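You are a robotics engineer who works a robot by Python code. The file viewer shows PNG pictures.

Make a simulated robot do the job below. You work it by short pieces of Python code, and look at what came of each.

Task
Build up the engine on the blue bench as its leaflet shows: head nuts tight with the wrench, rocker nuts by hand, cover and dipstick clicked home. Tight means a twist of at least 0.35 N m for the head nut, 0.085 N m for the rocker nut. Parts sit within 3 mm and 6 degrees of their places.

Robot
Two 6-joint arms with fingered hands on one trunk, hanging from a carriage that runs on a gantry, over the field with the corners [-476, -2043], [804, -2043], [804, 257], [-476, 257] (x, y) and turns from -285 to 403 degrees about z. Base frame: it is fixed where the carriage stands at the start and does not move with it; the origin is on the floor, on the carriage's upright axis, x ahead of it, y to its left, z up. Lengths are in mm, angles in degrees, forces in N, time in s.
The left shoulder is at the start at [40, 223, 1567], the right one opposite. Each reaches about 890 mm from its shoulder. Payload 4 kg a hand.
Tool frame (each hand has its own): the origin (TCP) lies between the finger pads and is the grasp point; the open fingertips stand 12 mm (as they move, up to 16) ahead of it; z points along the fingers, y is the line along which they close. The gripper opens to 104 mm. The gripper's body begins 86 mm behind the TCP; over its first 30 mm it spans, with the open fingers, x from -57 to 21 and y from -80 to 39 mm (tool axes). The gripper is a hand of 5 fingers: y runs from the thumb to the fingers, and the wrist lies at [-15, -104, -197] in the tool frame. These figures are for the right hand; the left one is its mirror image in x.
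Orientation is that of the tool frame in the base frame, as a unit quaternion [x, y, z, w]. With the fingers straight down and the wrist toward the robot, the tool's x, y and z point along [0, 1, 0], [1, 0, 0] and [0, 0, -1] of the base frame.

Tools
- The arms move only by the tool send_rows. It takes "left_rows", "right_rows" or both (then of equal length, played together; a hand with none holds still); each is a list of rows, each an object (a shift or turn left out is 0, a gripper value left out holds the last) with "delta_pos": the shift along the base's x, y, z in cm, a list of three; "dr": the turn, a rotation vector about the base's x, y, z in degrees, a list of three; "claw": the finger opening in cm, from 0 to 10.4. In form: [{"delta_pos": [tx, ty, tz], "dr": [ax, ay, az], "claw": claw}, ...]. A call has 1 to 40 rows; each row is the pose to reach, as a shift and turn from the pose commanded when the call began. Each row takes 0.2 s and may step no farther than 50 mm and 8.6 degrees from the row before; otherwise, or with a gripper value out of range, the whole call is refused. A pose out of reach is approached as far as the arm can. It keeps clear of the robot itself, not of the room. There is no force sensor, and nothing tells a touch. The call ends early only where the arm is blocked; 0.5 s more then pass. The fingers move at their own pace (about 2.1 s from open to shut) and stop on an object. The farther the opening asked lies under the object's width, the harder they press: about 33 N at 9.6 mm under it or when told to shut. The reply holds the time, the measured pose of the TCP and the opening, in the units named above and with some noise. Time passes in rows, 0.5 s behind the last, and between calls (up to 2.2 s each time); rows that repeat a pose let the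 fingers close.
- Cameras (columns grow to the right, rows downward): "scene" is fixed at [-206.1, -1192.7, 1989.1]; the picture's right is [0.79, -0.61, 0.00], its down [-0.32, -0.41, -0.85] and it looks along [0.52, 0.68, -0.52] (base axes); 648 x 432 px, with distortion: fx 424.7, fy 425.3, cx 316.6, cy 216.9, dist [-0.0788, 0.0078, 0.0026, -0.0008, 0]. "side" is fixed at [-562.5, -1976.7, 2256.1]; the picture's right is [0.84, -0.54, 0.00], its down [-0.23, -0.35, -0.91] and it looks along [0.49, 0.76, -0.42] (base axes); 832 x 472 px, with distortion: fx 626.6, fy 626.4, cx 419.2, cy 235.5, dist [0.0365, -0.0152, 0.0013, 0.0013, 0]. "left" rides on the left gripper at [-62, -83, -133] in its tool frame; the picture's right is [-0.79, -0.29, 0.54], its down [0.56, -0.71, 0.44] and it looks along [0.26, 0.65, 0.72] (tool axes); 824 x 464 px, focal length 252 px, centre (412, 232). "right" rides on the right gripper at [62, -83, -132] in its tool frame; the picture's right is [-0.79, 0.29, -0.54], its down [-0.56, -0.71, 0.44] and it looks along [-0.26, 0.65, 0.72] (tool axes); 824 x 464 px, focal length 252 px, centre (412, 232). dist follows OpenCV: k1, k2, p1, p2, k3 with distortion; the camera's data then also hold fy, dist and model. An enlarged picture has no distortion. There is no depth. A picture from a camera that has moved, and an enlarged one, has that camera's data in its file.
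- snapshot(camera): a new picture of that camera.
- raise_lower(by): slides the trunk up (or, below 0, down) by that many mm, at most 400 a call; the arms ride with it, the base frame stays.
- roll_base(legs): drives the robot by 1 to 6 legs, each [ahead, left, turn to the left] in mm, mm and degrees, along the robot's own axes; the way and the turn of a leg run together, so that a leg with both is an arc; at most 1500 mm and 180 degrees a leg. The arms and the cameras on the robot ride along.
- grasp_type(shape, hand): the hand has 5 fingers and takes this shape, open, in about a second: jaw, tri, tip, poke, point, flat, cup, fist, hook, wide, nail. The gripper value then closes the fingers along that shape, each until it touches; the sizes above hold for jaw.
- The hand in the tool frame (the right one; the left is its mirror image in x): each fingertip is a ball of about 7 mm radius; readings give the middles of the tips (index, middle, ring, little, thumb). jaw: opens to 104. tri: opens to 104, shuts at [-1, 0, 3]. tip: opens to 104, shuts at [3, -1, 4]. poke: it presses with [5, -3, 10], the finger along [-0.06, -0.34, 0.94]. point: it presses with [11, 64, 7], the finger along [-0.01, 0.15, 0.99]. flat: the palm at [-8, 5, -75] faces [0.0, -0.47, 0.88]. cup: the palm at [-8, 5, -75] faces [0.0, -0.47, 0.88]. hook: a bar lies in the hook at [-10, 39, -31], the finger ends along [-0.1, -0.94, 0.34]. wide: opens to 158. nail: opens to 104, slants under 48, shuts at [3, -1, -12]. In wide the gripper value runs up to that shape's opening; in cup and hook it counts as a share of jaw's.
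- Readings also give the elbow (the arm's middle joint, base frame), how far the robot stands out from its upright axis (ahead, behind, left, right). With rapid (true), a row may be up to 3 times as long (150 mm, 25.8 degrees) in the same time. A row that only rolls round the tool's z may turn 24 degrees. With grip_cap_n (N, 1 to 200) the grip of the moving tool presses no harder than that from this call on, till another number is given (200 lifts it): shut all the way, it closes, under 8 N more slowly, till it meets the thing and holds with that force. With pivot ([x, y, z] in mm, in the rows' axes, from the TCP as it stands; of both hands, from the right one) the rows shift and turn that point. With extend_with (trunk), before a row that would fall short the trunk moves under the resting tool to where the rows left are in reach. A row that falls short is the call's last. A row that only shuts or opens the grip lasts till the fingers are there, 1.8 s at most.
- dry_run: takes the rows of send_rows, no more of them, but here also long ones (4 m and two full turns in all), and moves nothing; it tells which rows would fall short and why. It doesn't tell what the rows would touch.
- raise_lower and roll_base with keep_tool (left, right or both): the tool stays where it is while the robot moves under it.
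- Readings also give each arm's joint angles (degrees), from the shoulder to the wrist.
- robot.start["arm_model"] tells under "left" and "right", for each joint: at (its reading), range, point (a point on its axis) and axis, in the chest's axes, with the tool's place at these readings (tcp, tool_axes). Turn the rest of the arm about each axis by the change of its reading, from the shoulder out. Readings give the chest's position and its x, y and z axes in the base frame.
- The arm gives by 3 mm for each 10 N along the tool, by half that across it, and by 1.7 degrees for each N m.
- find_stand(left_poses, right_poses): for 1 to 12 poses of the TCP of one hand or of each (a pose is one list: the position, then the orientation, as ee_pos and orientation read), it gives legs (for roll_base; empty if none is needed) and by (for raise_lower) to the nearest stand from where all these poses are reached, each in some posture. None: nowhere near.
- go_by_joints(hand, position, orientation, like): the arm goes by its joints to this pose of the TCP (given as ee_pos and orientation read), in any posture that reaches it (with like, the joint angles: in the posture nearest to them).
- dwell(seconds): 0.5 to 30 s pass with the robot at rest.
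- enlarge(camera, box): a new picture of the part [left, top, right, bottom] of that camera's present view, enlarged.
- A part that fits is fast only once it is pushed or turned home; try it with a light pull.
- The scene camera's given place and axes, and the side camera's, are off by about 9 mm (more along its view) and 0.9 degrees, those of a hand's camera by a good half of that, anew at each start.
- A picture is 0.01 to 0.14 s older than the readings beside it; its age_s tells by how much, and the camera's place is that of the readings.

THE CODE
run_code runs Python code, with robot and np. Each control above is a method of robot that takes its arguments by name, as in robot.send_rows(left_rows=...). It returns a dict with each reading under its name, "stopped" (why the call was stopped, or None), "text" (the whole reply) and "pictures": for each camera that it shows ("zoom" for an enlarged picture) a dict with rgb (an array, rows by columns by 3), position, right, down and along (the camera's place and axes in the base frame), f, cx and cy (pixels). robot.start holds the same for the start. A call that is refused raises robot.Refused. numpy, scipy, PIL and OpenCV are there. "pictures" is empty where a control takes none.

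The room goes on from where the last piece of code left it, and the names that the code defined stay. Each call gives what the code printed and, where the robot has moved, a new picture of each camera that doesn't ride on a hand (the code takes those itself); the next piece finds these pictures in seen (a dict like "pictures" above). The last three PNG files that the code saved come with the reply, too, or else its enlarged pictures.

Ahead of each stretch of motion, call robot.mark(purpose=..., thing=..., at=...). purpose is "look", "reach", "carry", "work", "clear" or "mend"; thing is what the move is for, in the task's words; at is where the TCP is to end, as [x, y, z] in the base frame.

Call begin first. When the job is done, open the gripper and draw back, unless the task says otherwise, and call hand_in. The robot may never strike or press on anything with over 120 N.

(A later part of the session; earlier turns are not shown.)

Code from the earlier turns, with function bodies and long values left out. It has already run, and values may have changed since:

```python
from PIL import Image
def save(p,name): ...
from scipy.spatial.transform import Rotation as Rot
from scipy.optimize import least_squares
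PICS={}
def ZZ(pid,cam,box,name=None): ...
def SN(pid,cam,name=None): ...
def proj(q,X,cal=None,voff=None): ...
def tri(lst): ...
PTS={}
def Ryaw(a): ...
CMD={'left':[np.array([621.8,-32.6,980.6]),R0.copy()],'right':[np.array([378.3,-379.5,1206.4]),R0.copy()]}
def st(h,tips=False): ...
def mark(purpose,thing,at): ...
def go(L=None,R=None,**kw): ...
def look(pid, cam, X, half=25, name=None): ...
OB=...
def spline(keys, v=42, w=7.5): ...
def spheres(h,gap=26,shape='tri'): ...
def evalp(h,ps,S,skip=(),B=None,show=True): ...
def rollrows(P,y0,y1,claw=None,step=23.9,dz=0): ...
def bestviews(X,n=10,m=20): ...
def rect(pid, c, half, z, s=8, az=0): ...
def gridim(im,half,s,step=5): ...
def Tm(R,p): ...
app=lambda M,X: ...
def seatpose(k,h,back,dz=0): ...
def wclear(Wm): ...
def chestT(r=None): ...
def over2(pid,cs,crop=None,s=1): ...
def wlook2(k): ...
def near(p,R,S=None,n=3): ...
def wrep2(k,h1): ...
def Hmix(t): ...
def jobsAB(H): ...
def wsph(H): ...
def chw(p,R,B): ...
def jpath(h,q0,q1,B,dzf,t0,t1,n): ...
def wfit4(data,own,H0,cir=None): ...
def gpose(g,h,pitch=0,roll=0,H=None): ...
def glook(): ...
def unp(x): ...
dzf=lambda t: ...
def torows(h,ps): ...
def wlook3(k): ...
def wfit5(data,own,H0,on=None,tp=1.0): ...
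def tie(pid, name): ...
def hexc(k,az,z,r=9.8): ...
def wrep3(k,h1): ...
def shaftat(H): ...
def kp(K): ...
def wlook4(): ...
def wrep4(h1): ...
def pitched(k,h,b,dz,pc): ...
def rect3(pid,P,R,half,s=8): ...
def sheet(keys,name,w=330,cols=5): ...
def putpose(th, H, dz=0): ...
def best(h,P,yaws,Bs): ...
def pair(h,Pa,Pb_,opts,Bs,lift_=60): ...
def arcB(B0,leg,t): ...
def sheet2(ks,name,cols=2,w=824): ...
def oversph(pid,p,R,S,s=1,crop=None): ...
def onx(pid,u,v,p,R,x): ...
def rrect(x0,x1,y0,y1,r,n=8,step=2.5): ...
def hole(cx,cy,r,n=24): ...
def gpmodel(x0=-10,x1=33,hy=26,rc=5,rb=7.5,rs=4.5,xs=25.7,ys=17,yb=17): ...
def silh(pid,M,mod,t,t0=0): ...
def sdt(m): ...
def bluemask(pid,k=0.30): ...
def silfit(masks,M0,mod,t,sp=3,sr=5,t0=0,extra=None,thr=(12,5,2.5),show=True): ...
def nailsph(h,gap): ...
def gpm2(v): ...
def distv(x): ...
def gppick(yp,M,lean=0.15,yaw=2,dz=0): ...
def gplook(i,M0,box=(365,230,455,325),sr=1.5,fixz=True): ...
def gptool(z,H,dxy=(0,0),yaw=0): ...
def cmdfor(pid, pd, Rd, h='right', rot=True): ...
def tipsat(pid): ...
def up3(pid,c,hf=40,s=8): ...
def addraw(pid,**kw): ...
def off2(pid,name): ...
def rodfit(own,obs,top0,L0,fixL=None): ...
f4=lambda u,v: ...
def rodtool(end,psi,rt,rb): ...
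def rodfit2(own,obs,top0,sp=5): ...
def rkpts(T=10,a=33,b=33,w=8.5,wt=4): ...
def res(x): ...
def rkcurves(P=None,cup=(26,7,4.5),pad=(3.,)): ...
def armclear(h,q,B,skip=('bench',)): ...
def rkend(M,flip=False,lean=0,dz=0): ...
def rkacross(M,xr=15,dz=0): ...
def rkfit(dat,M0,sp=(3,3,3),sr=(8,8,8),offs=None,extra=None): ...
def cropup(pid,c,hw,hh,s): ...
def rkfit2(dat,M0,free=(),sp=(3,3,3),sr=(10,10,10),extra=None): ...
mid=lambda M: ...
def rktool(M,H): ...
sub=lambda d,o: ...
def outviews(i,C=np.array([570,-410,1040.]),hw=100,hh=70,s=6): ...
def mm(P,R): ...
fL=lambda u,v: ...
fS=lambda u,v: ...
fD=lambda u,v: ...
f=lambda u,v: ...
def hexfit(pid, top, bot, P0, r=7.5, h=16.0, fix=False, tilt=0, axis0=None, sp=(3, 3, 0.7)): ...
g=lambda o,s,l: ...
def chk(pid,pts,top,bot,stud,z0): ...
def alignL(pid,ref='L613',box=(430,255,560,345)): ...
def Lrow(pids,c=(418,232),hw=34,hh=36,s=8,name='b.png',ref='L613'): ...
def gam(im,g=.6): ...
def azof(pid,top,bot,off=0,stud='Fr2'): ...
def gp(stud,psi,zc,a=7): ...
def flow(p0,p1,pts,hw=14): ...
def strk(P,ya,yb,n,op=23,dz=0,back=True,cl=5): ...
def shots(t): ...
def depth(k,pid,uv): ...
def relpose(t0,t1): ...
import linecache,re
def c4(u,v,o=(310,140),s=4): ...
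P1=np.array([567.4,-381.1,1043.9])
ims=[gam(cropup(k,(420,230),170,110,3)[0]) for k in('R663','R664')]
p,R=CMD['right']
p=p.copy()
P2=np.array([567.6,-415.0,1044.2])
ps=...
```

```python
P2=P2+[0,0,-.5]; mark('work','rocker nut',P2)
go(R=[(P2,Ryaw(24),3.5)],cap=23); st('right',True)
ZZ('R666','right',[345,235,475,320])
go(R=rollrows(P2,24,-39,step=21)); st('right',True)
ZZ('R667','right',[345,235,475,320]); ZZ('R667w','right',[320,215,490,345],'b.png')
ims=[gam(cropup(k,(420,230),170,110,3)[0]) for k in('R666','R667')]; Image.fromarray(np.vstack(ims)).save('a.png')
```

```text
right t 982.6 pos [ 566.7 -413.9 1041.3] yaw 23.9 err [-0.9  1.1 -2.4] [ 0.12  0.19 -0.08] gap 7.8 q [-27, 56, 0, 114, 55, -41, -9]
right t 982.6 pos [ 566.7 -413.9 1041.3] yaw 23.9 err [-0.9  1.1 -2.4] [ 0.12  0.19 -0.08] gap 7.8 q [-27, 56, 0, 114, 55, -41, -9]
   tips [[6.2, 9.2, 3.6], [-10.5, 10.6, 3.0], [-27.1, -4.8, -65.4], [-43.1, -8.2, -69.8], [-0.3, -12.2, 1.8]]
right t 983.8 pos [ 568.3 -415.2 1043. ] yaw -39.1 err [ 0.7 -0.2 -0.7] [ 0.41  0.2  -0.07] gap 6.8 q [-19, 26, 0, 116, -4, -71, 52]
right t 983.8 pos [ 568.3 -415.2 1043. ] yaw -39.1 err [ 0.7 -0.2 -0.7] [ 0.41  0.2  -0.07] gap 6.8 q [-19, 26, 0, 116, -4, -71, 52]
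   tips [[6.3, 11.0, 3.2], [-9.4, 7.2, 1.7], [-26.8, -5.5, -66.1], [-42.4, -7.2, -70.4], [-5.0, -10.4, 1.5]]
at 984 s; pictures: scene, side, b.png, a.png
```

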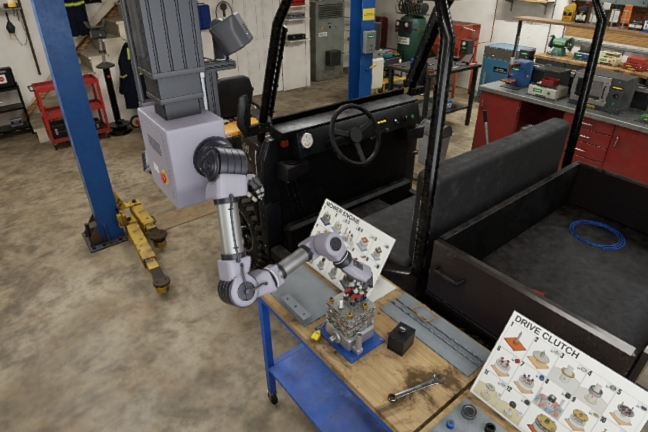

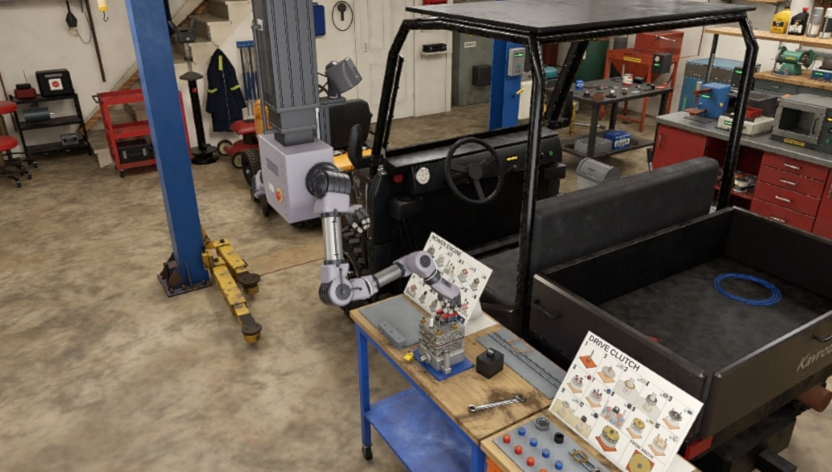

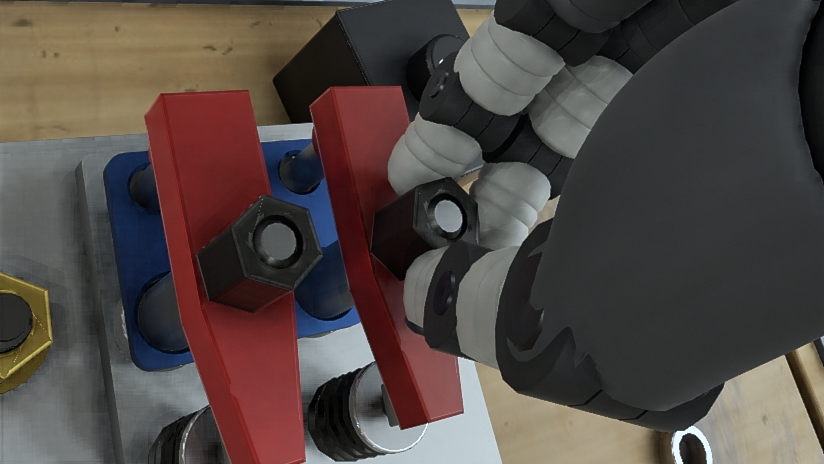

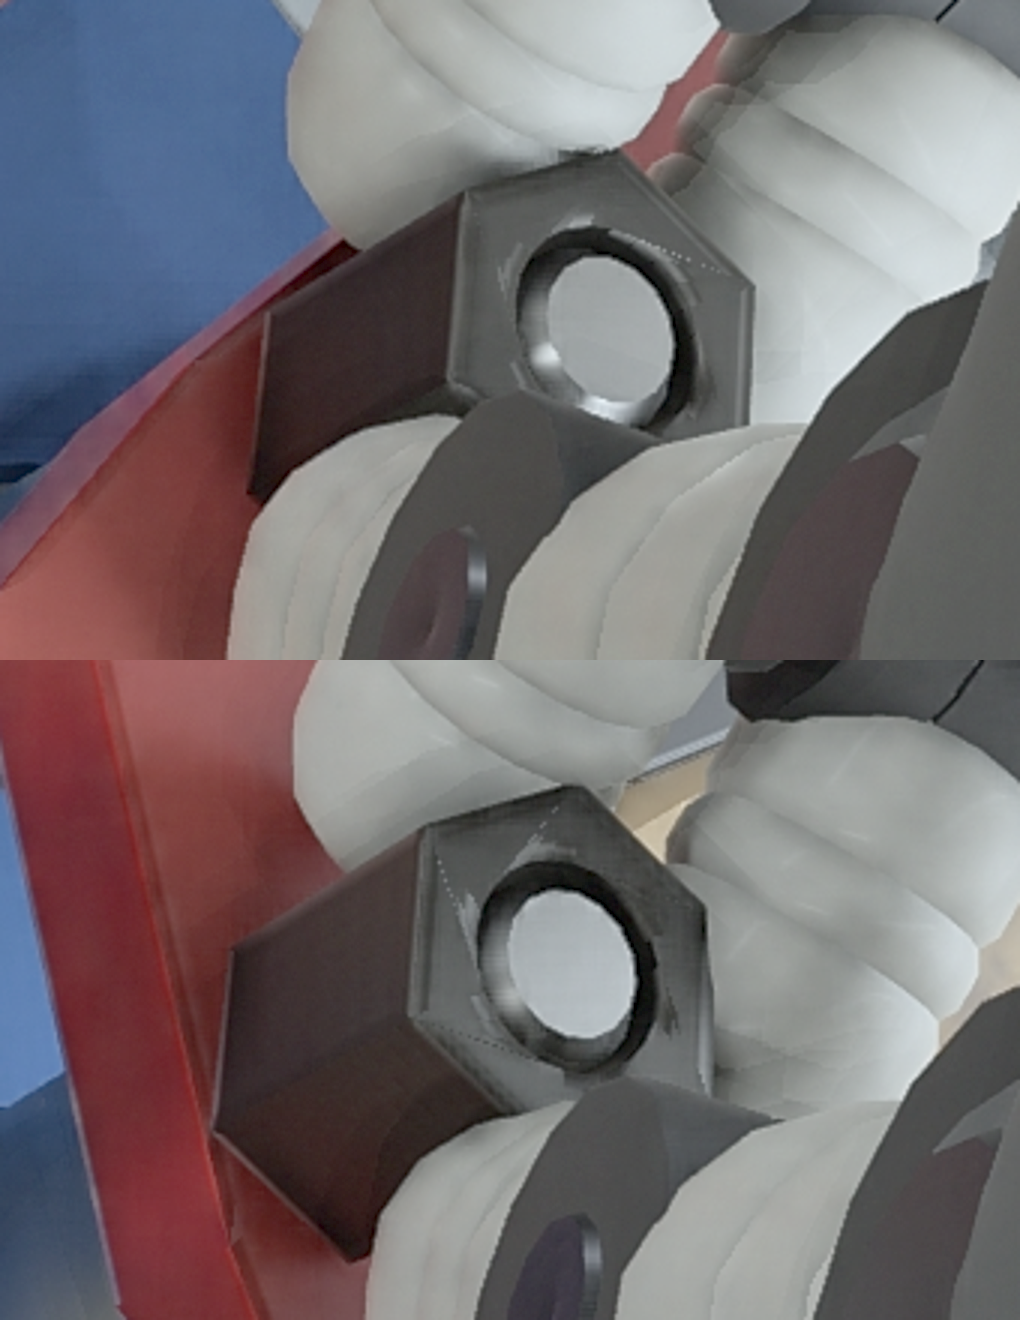

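```python
a=azof('R666',[(461,193),(619,149),(755,287),(447,381)],[(264,315),(249,492)])
a=azof('R667',[(423,827),(580,784),(409,1017)],[(230,950),(213,1135),(350,1262)],660)
save(PICS['R515g'],'a.png'); save(PICS['L301'],'b.png')
im,o=cropup('R655',(240,50),70,50,8); 
ZZ('R668','right',[100,0,330,130]); SN('R668f','right','c.png')
```

```text
top [ 568.72 -415.36 1044.01] az 39.2 r 8.06 h 15.60 tilt [-0.   0.1] rms 0.73
top [ 567.98 -416.14 1043.64] az 37.0 r 8.06 h 15.61 tilt [0.1 0. ] rms 0.63
at 984 s; pictures: a.png, b.png, c.png
```

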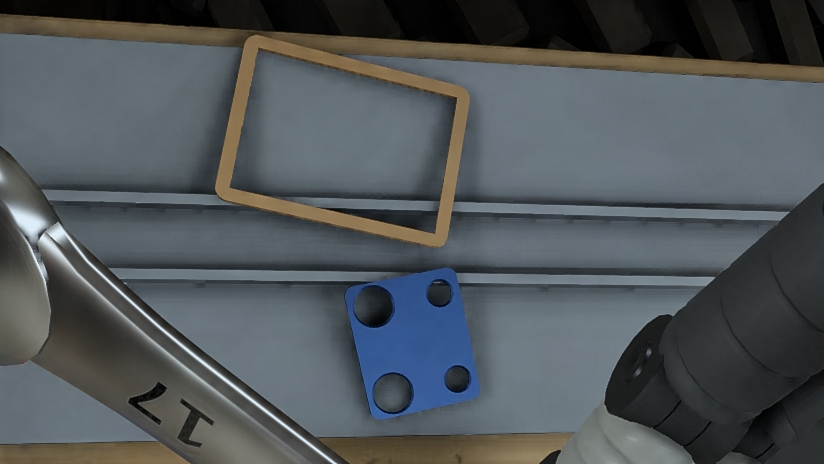

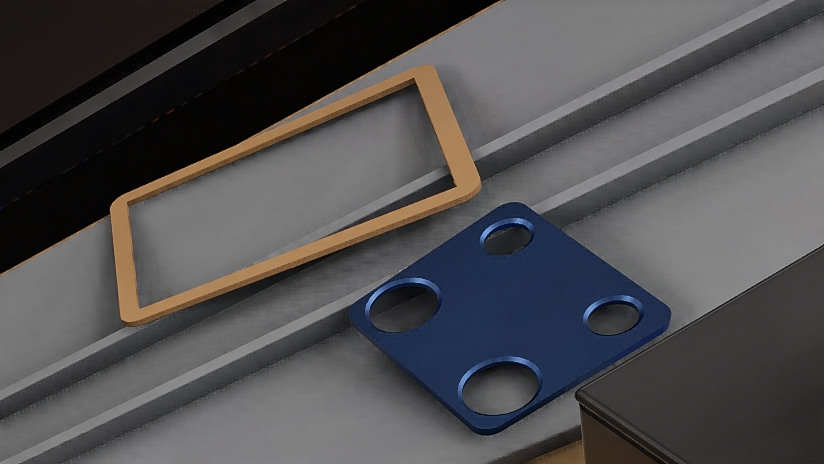

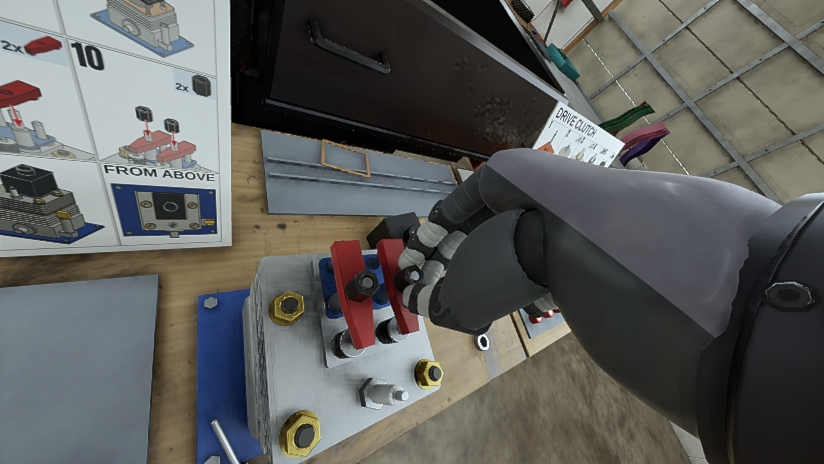

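```python
ZZ('R669','right',[280,120,420,200],'a.png')
X11=np.array([720,50,885.]); print(bestviews(X11,8)); print(bestviews([720,-40,885.],8))
look('S669','scene',[725,10,890],half=60,name='b.png')
```

```text
[(3.68, 'L276', [164.0, 134.0], 'az 25 el 24'), (2.97, 'R507r', [646.0, 325.0], 'az 51 el 28'), (2.7, 'R506r', [562.0, 185.0], 'az 52 el 27'), (2.56, 'R14', [122.0, 82.0], 'az 69 el 14'), (2.55, 'R12', [694.0, 123.0], 'az 69 el 14'), (2.55, 'R13', [694.0, 123.0], 'az 69 el 14'), (2.55, 'R15', [129.0, 88.0], 'az 69 el 14'), (2.55, 'R16', [148.0, 40.0], 'az 69 el 14')]
[(3.29, 'R6', [804.0, 73.0], 'az 47 el 33'), (3.03, 'R507r', [437.0, 180.0], 'az 41 el 33'), (2.83, 'R506r', [375.0, 77.0], 'az 43 el 32'), (2.68, 'R14', [234.0, 177.0], 'az 67 el 15'), (2.68, 'R20', [361.0, 30.0], 'az 67 el 15'), (2.68, 'R21', [359.0, 30.0], 'az 67 el 15'), (2.67, 'R15', [241.0, 183.0], 'az 67 el 15'), (2.67, 'R16', [259.0, 135.0], 'az 67 el 15')]
at 984 s; pictures: a.png, b.png
```

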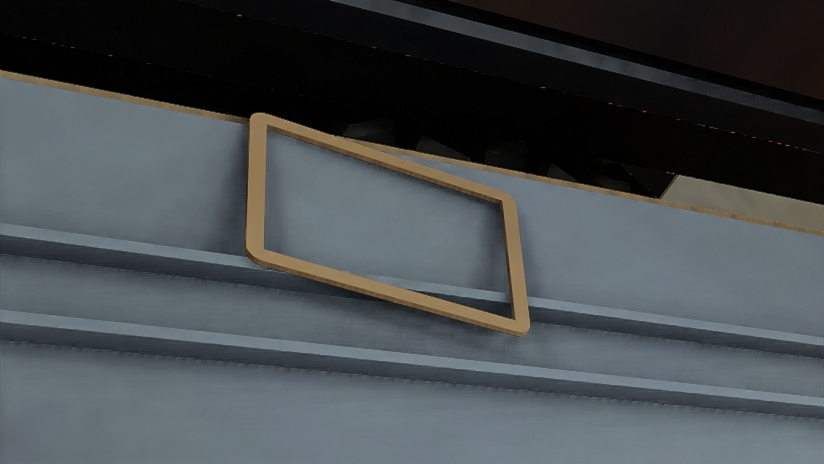

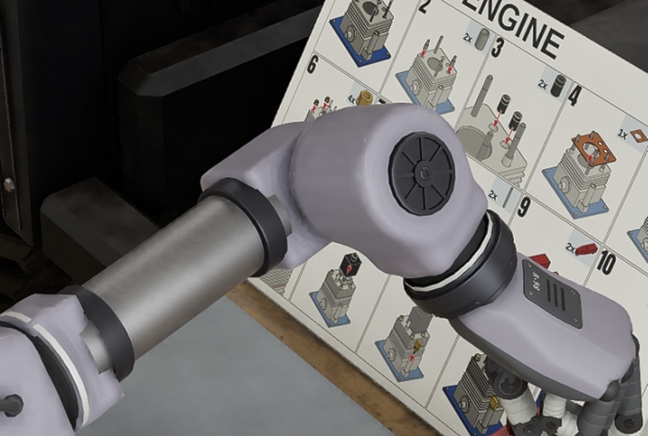

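```python
sheet2(['L276','R507r','R506r','R14'],'a.png')
```

```text
at 984 s; pictures: a.png
```

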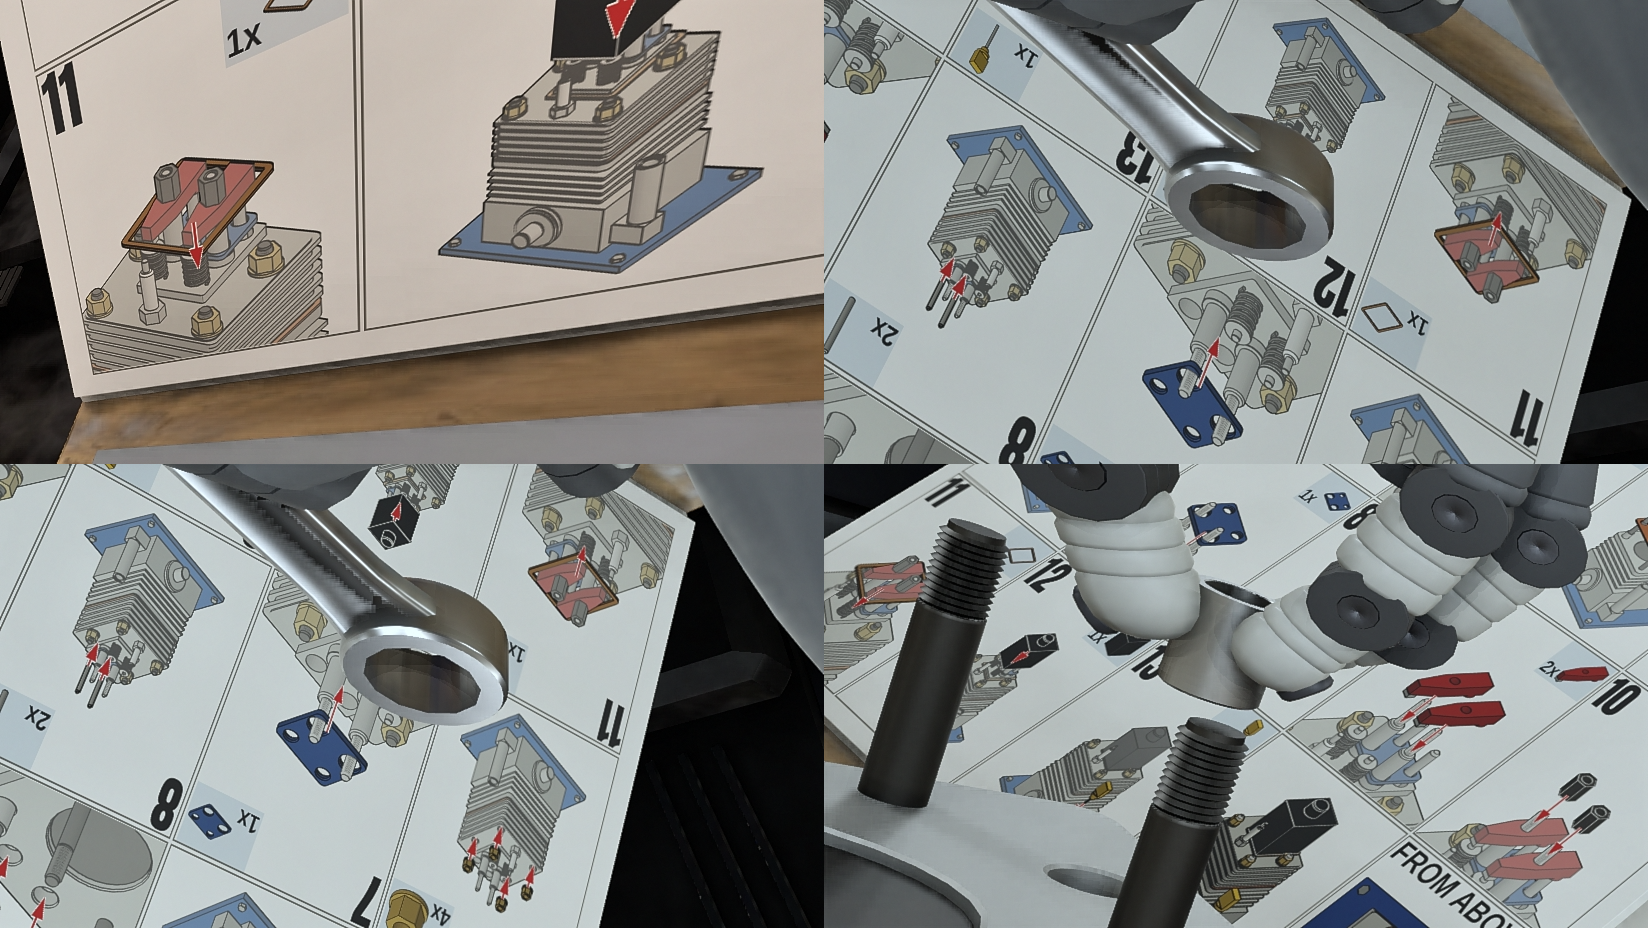

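```python
CN={'R515g':dict(BL=(259,49),BR=(456,97),FR=(436,234),FL=(230,187)),'L301':dict(BL=(127,201),BR=(416,75),FR=(460,190),FL=(139,309)),'R669':dict(BL=(267,124),BR=(502,198),FR=(515,320),FL=(264,250))}
rows=[]
for pid,d in CN.items(): rows.append(np.hstack([cropup(pid,(u,v),20,20,8)[0] for u,v in d.values()]))
Image.fromarray(np.vstack(rows)).save('a.png')
for k in('BL','BR','FR','FL'): print(k,tri([(p,*np.array(CN[p][k])+.5) for p in CN]))
sheet2(['R518','R561f','R511k','R518f'],'b.png')
```

```text
BL [ 880.99 -469.43  829.36]
BR [ 865.6  -545.02  831.79]
FR [ 810.12 -533.92  837.28]
FL [ 826.03 -457.63  835.85]
at 984 s; pictures: a.png, b.png
```

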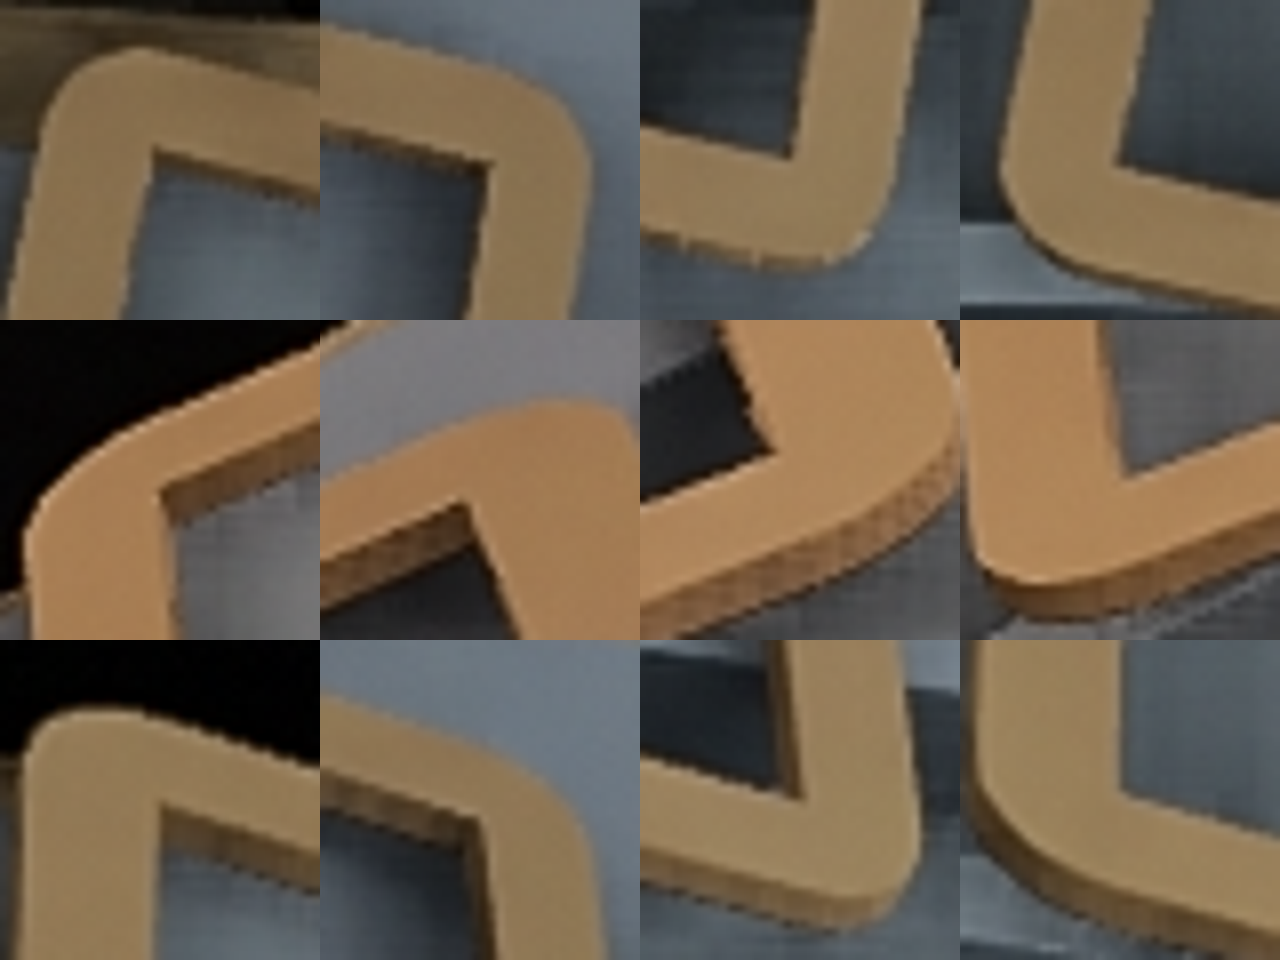

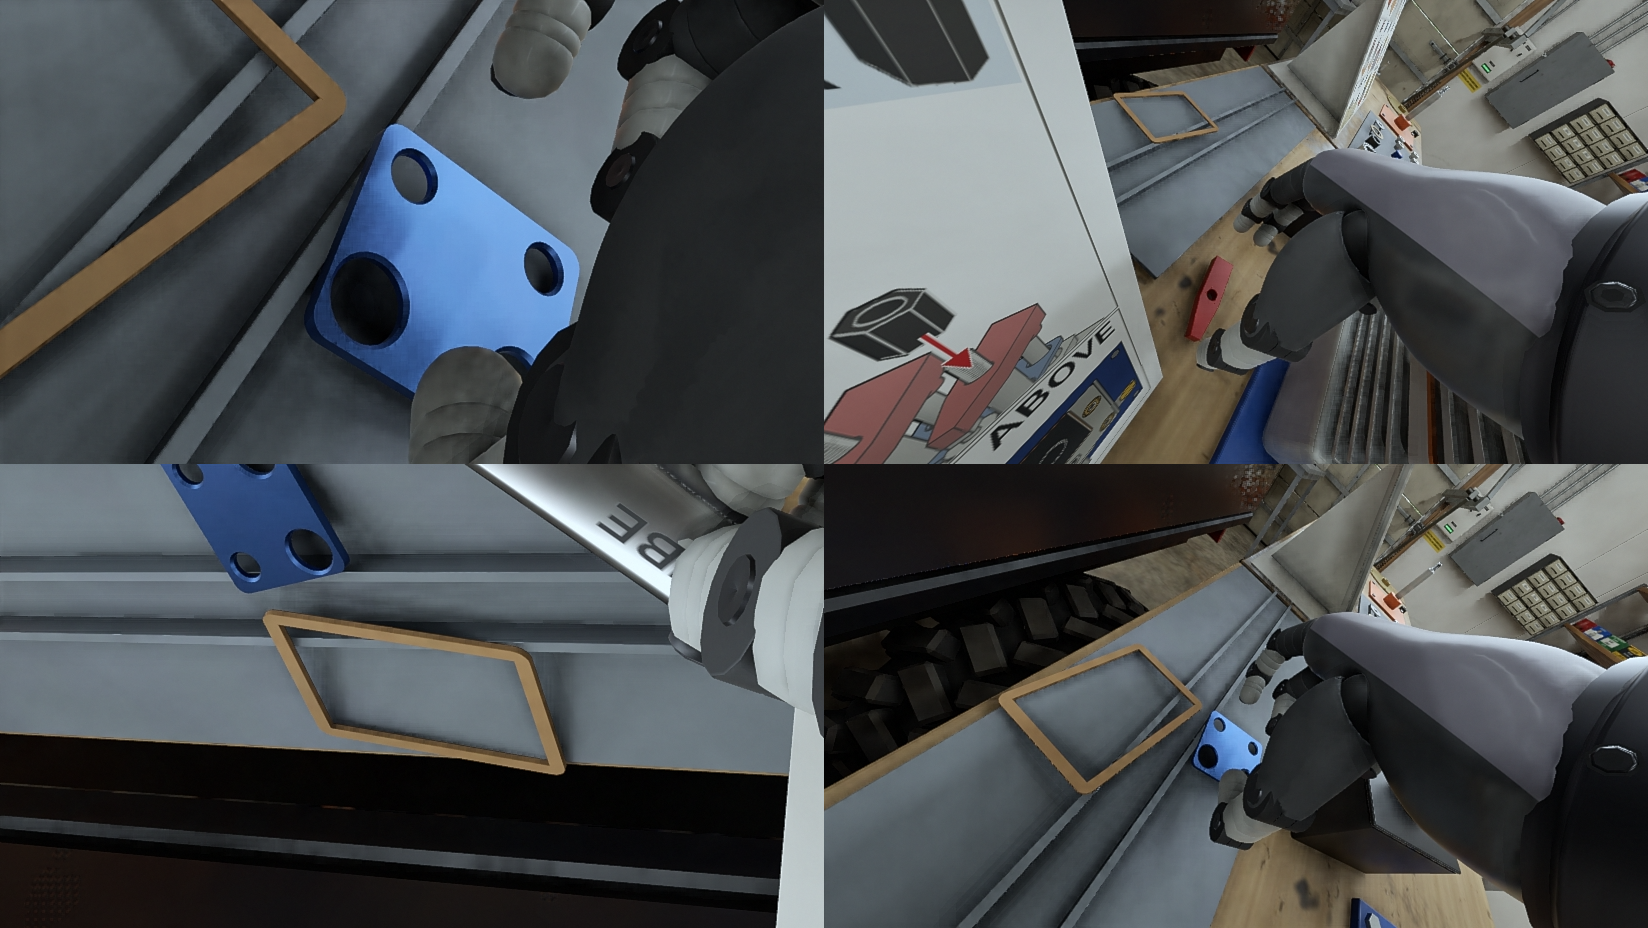

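```python
print([k for k in PICS if re.fullmatch(r'L5\d',k) or re.fullmatch(r'R3\d',k)])
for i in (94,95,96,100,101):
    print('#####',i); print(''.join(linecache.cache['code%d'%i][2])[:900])
sheet2(['L52','L53','L55','L56','R38','R39'],'a.png')
```

```text
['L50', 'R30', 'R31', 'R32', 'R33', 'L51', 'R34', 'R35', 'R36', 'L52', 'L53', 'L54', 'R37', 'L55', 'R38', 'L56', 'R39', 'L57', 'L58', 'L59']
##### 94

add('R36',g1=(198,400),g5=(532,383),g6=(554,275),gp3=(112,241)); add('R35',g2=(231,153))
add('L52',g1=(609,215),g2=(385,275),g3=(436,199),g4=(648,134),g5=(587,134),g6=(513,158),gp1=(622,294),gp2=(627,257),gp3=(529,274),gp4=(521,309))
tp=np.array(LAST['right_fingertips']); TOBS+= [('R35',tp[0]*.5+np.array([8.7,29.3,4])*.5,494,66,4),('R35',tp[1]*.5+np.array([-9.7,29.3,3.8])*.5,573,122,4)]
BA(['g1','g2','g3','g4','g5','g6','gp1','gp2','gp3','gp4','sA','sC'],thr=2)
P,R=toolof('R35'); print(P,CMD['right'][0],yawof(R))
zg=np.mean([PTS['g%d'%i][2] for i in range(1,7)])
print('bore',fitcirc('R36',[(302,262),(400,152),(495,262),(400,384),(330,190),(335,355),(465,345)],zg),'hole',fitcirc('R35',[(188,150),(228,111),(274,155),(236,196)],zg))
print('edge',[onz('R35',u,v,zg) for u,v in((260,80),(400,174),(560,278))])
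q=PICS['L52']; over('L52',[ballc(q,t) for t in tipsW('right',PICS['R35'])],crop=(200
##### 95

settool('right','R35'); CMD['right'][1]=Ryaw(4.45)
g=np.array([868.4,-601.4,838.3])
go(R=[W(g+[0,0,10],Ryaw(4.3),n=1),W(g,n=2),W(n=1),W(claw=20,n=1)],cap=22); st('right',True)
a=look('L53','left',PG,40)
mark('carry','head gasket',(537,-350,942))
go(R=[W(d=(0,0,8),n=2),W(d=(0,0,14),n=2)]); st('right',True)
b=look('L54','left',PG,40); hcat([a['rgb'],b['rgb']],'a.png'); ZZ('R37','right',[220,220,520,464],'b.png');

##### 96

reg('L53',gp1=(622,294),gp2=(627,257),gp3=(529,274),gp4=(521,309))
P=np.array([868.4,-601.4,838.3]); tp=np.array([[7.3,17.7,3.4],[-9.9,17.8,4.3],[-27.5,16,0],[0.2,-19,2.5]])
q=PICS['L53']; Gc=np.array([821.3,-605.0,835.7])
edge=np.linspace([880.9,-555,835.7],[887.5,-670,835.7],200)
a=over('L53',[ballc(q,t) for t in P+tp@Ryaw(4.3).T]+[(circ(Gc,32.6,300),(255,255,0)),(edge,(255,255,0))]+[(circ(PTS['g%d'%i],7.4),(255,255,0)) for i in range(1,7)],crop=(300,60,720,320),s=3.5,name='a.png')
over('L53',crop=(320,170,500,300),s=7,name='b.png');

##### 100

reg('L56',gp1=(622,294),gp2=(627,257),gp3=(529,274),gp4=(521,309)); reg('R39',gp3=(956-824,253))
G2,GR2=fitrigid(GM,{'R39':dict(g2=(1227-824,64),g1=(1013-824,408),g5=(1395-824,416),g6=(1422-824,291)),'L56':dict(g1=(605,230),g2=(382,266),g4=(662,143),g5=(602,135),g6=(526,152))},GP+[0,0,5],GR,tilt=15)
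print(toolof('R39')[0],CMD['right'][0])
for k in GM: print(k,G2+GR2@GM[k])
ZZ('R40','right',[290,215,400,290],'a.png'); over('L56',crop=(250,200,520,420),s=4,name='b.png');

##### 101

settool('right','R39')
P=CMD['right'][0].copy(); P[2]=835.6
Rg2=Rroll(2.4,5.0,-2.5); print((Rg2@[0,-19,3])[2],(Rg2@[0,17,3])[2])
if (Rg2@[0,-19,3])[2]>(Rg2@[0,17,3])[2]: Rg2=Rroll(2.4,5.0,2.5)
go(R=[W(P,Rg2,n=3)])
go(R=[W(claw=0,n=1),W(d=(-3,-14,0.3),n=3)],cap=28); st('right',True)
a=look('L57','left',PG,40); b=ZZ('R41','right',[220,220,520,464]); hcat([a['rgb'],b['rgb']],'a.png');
at 984 s; pictures: a.png
```

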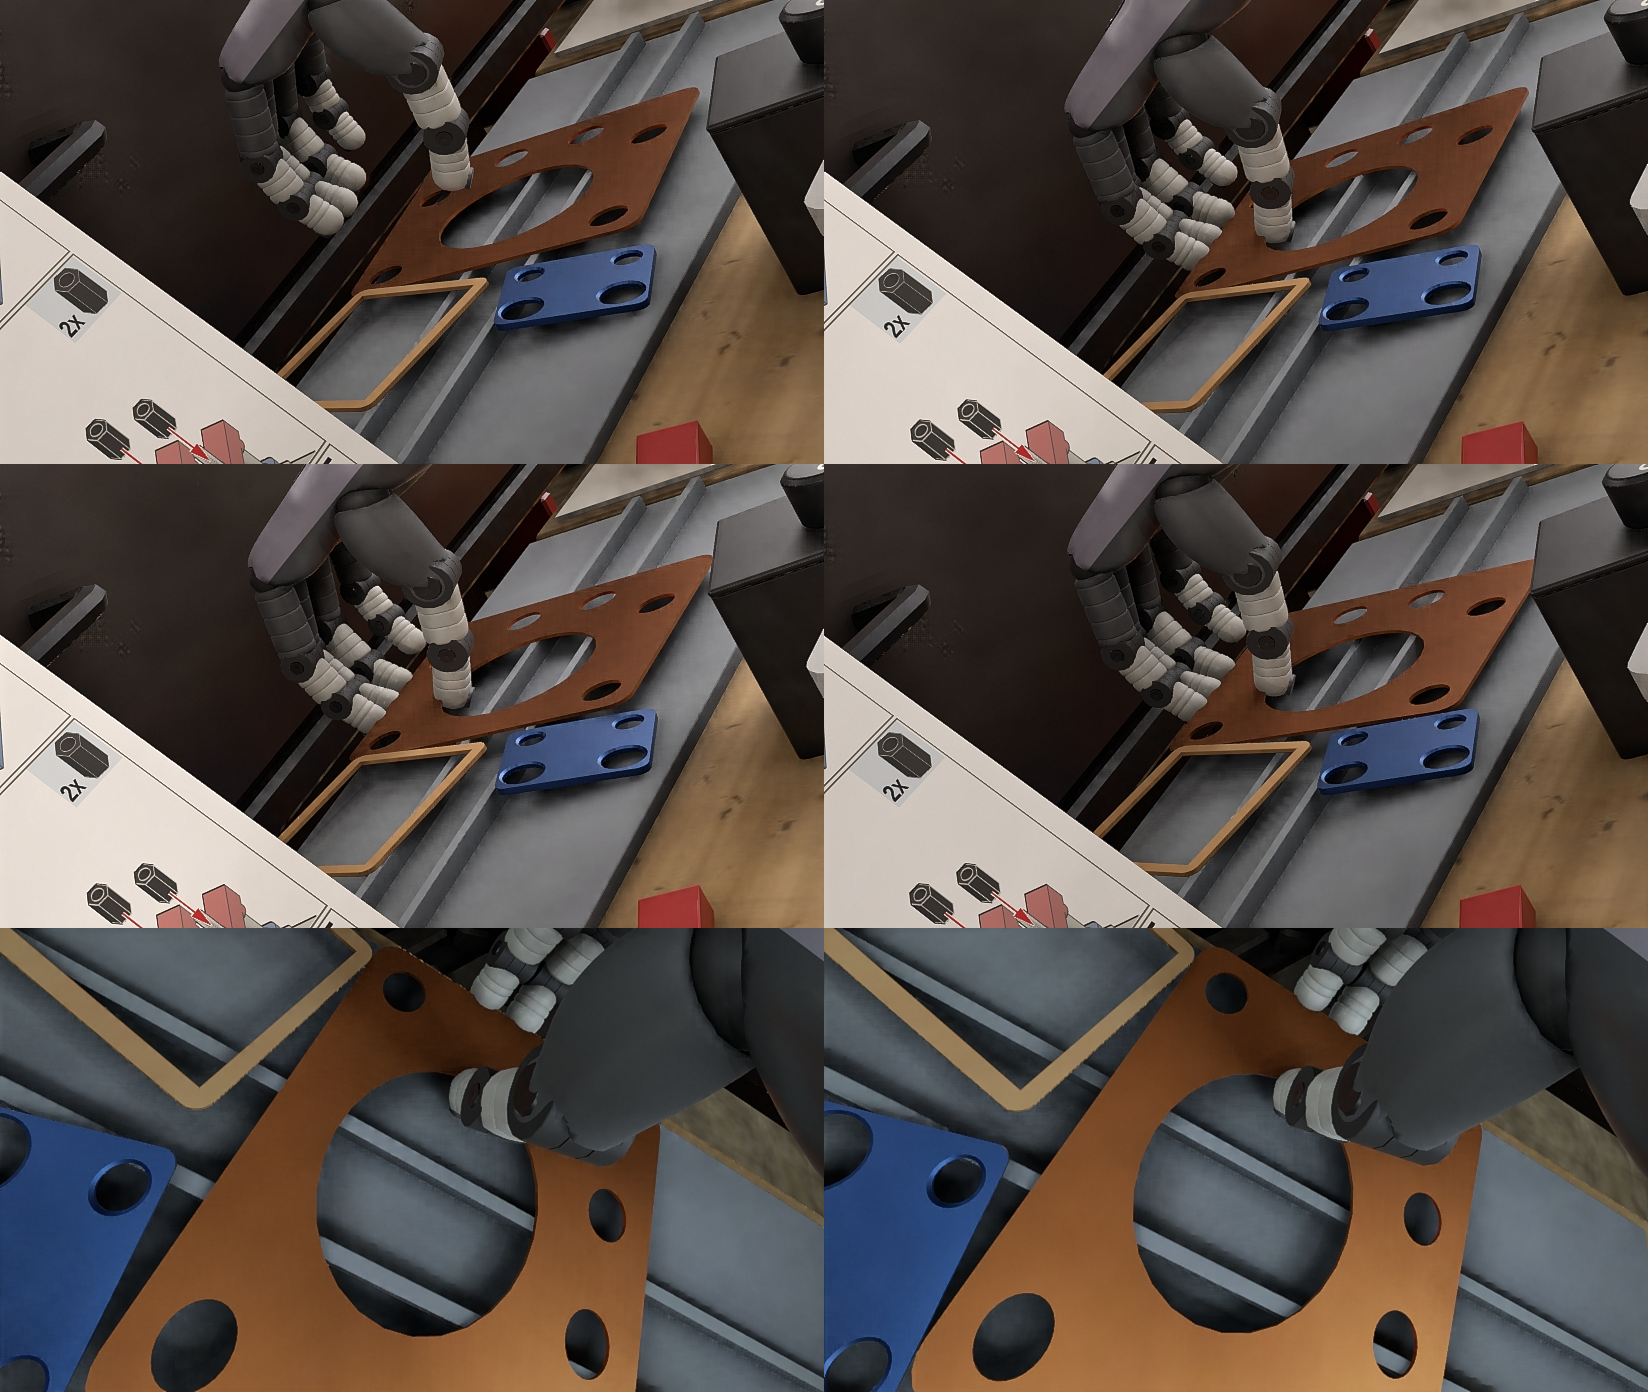

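```python
CN={'R515g':dict(BL=(258.1,47.3),BR=(457.9,97.4),FR=(434.8,234),FL=(229.4,187.6)),'L301':dict(BL=(127,202.5),BR=(414.4,77.8),FR=(457.3,186.6),FL=(140,308.8)),'R669':dict(BL=(267,124),BR=(502.3,200.3),FR=(515.4,320),FL=(264,248.8))}
SG=dict(BL=(1,1),BR=(1,-1),FR=(-1,-1),FL=(-1,1))   # model x: toward the back (short), y: toward +y (long)
def res(x):
    R=Rot.from_rotvec(x[3:6]).as_matrix(); o=[]
    for i,(pid,d) in enumerate(CN.items()):
        for k,uv in d.items(): o.append((proj(pid,x[:3]+x[8+3*i:11+3*i]+R@[SG[k][0]*x[6],SG[k][1]*x[7],0])-uv)/.5)
    return np.r_[np.concatenate(o),x[8:]/1.]
s=least_squares(res,np.r_[845.7,-501.5,833.6,0,.1,-.2,28.4,38.8,np.zeros(9)],x_scale=[1,1,1,.02,.02,.02]+[1]*11); x=s.x
MG=Tm(Rot.from_rotvec(x[3:6]).as_matrix(),x[:3]); print(MG.round(3),x[6:8]*2,x[8:].round(1),np.sqrt(np.mean(s.fun[:24]**2))*.5)
for k in SG: print(k,app(MG,np.array([SG[k][0]*x[6],SG[k][1]*x[7],0])).round(1))
im=rect('R515g',(835,-500),65,833.6,s=8); gridim(im,65,8).save('a.png')
im=rect('R631',(565,-398),48,986.4,s=10); gridim(im,48,10).save('b.png')
im=rect('R665',(565,-398),48,986.4,s=10); gridim(im,48,10).save('c.png')
```

```text
[[   0.97    0.2     0.13  846.08]
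 [  -0.21    0.98    0.   -501.32]
 [  -0.13   -0.03    0.99  833.63]
 [   0.      0.      0.      1.  ]] [57.53 77.6 ] [ 0.2  0.5  0.7  0.6  0.4 -0.9 -0.7 -0.8  0.2] 0.2600389389186701
BL [ 881.9 -469.3  828.8]
BR [ 866.1 -545.2  831. ]
FR [ 810.3 -533.4  838.5]
FL [ 826.1 -457.4  836.3]
at 984 s; pictures: a.png, b.png, c.png
```

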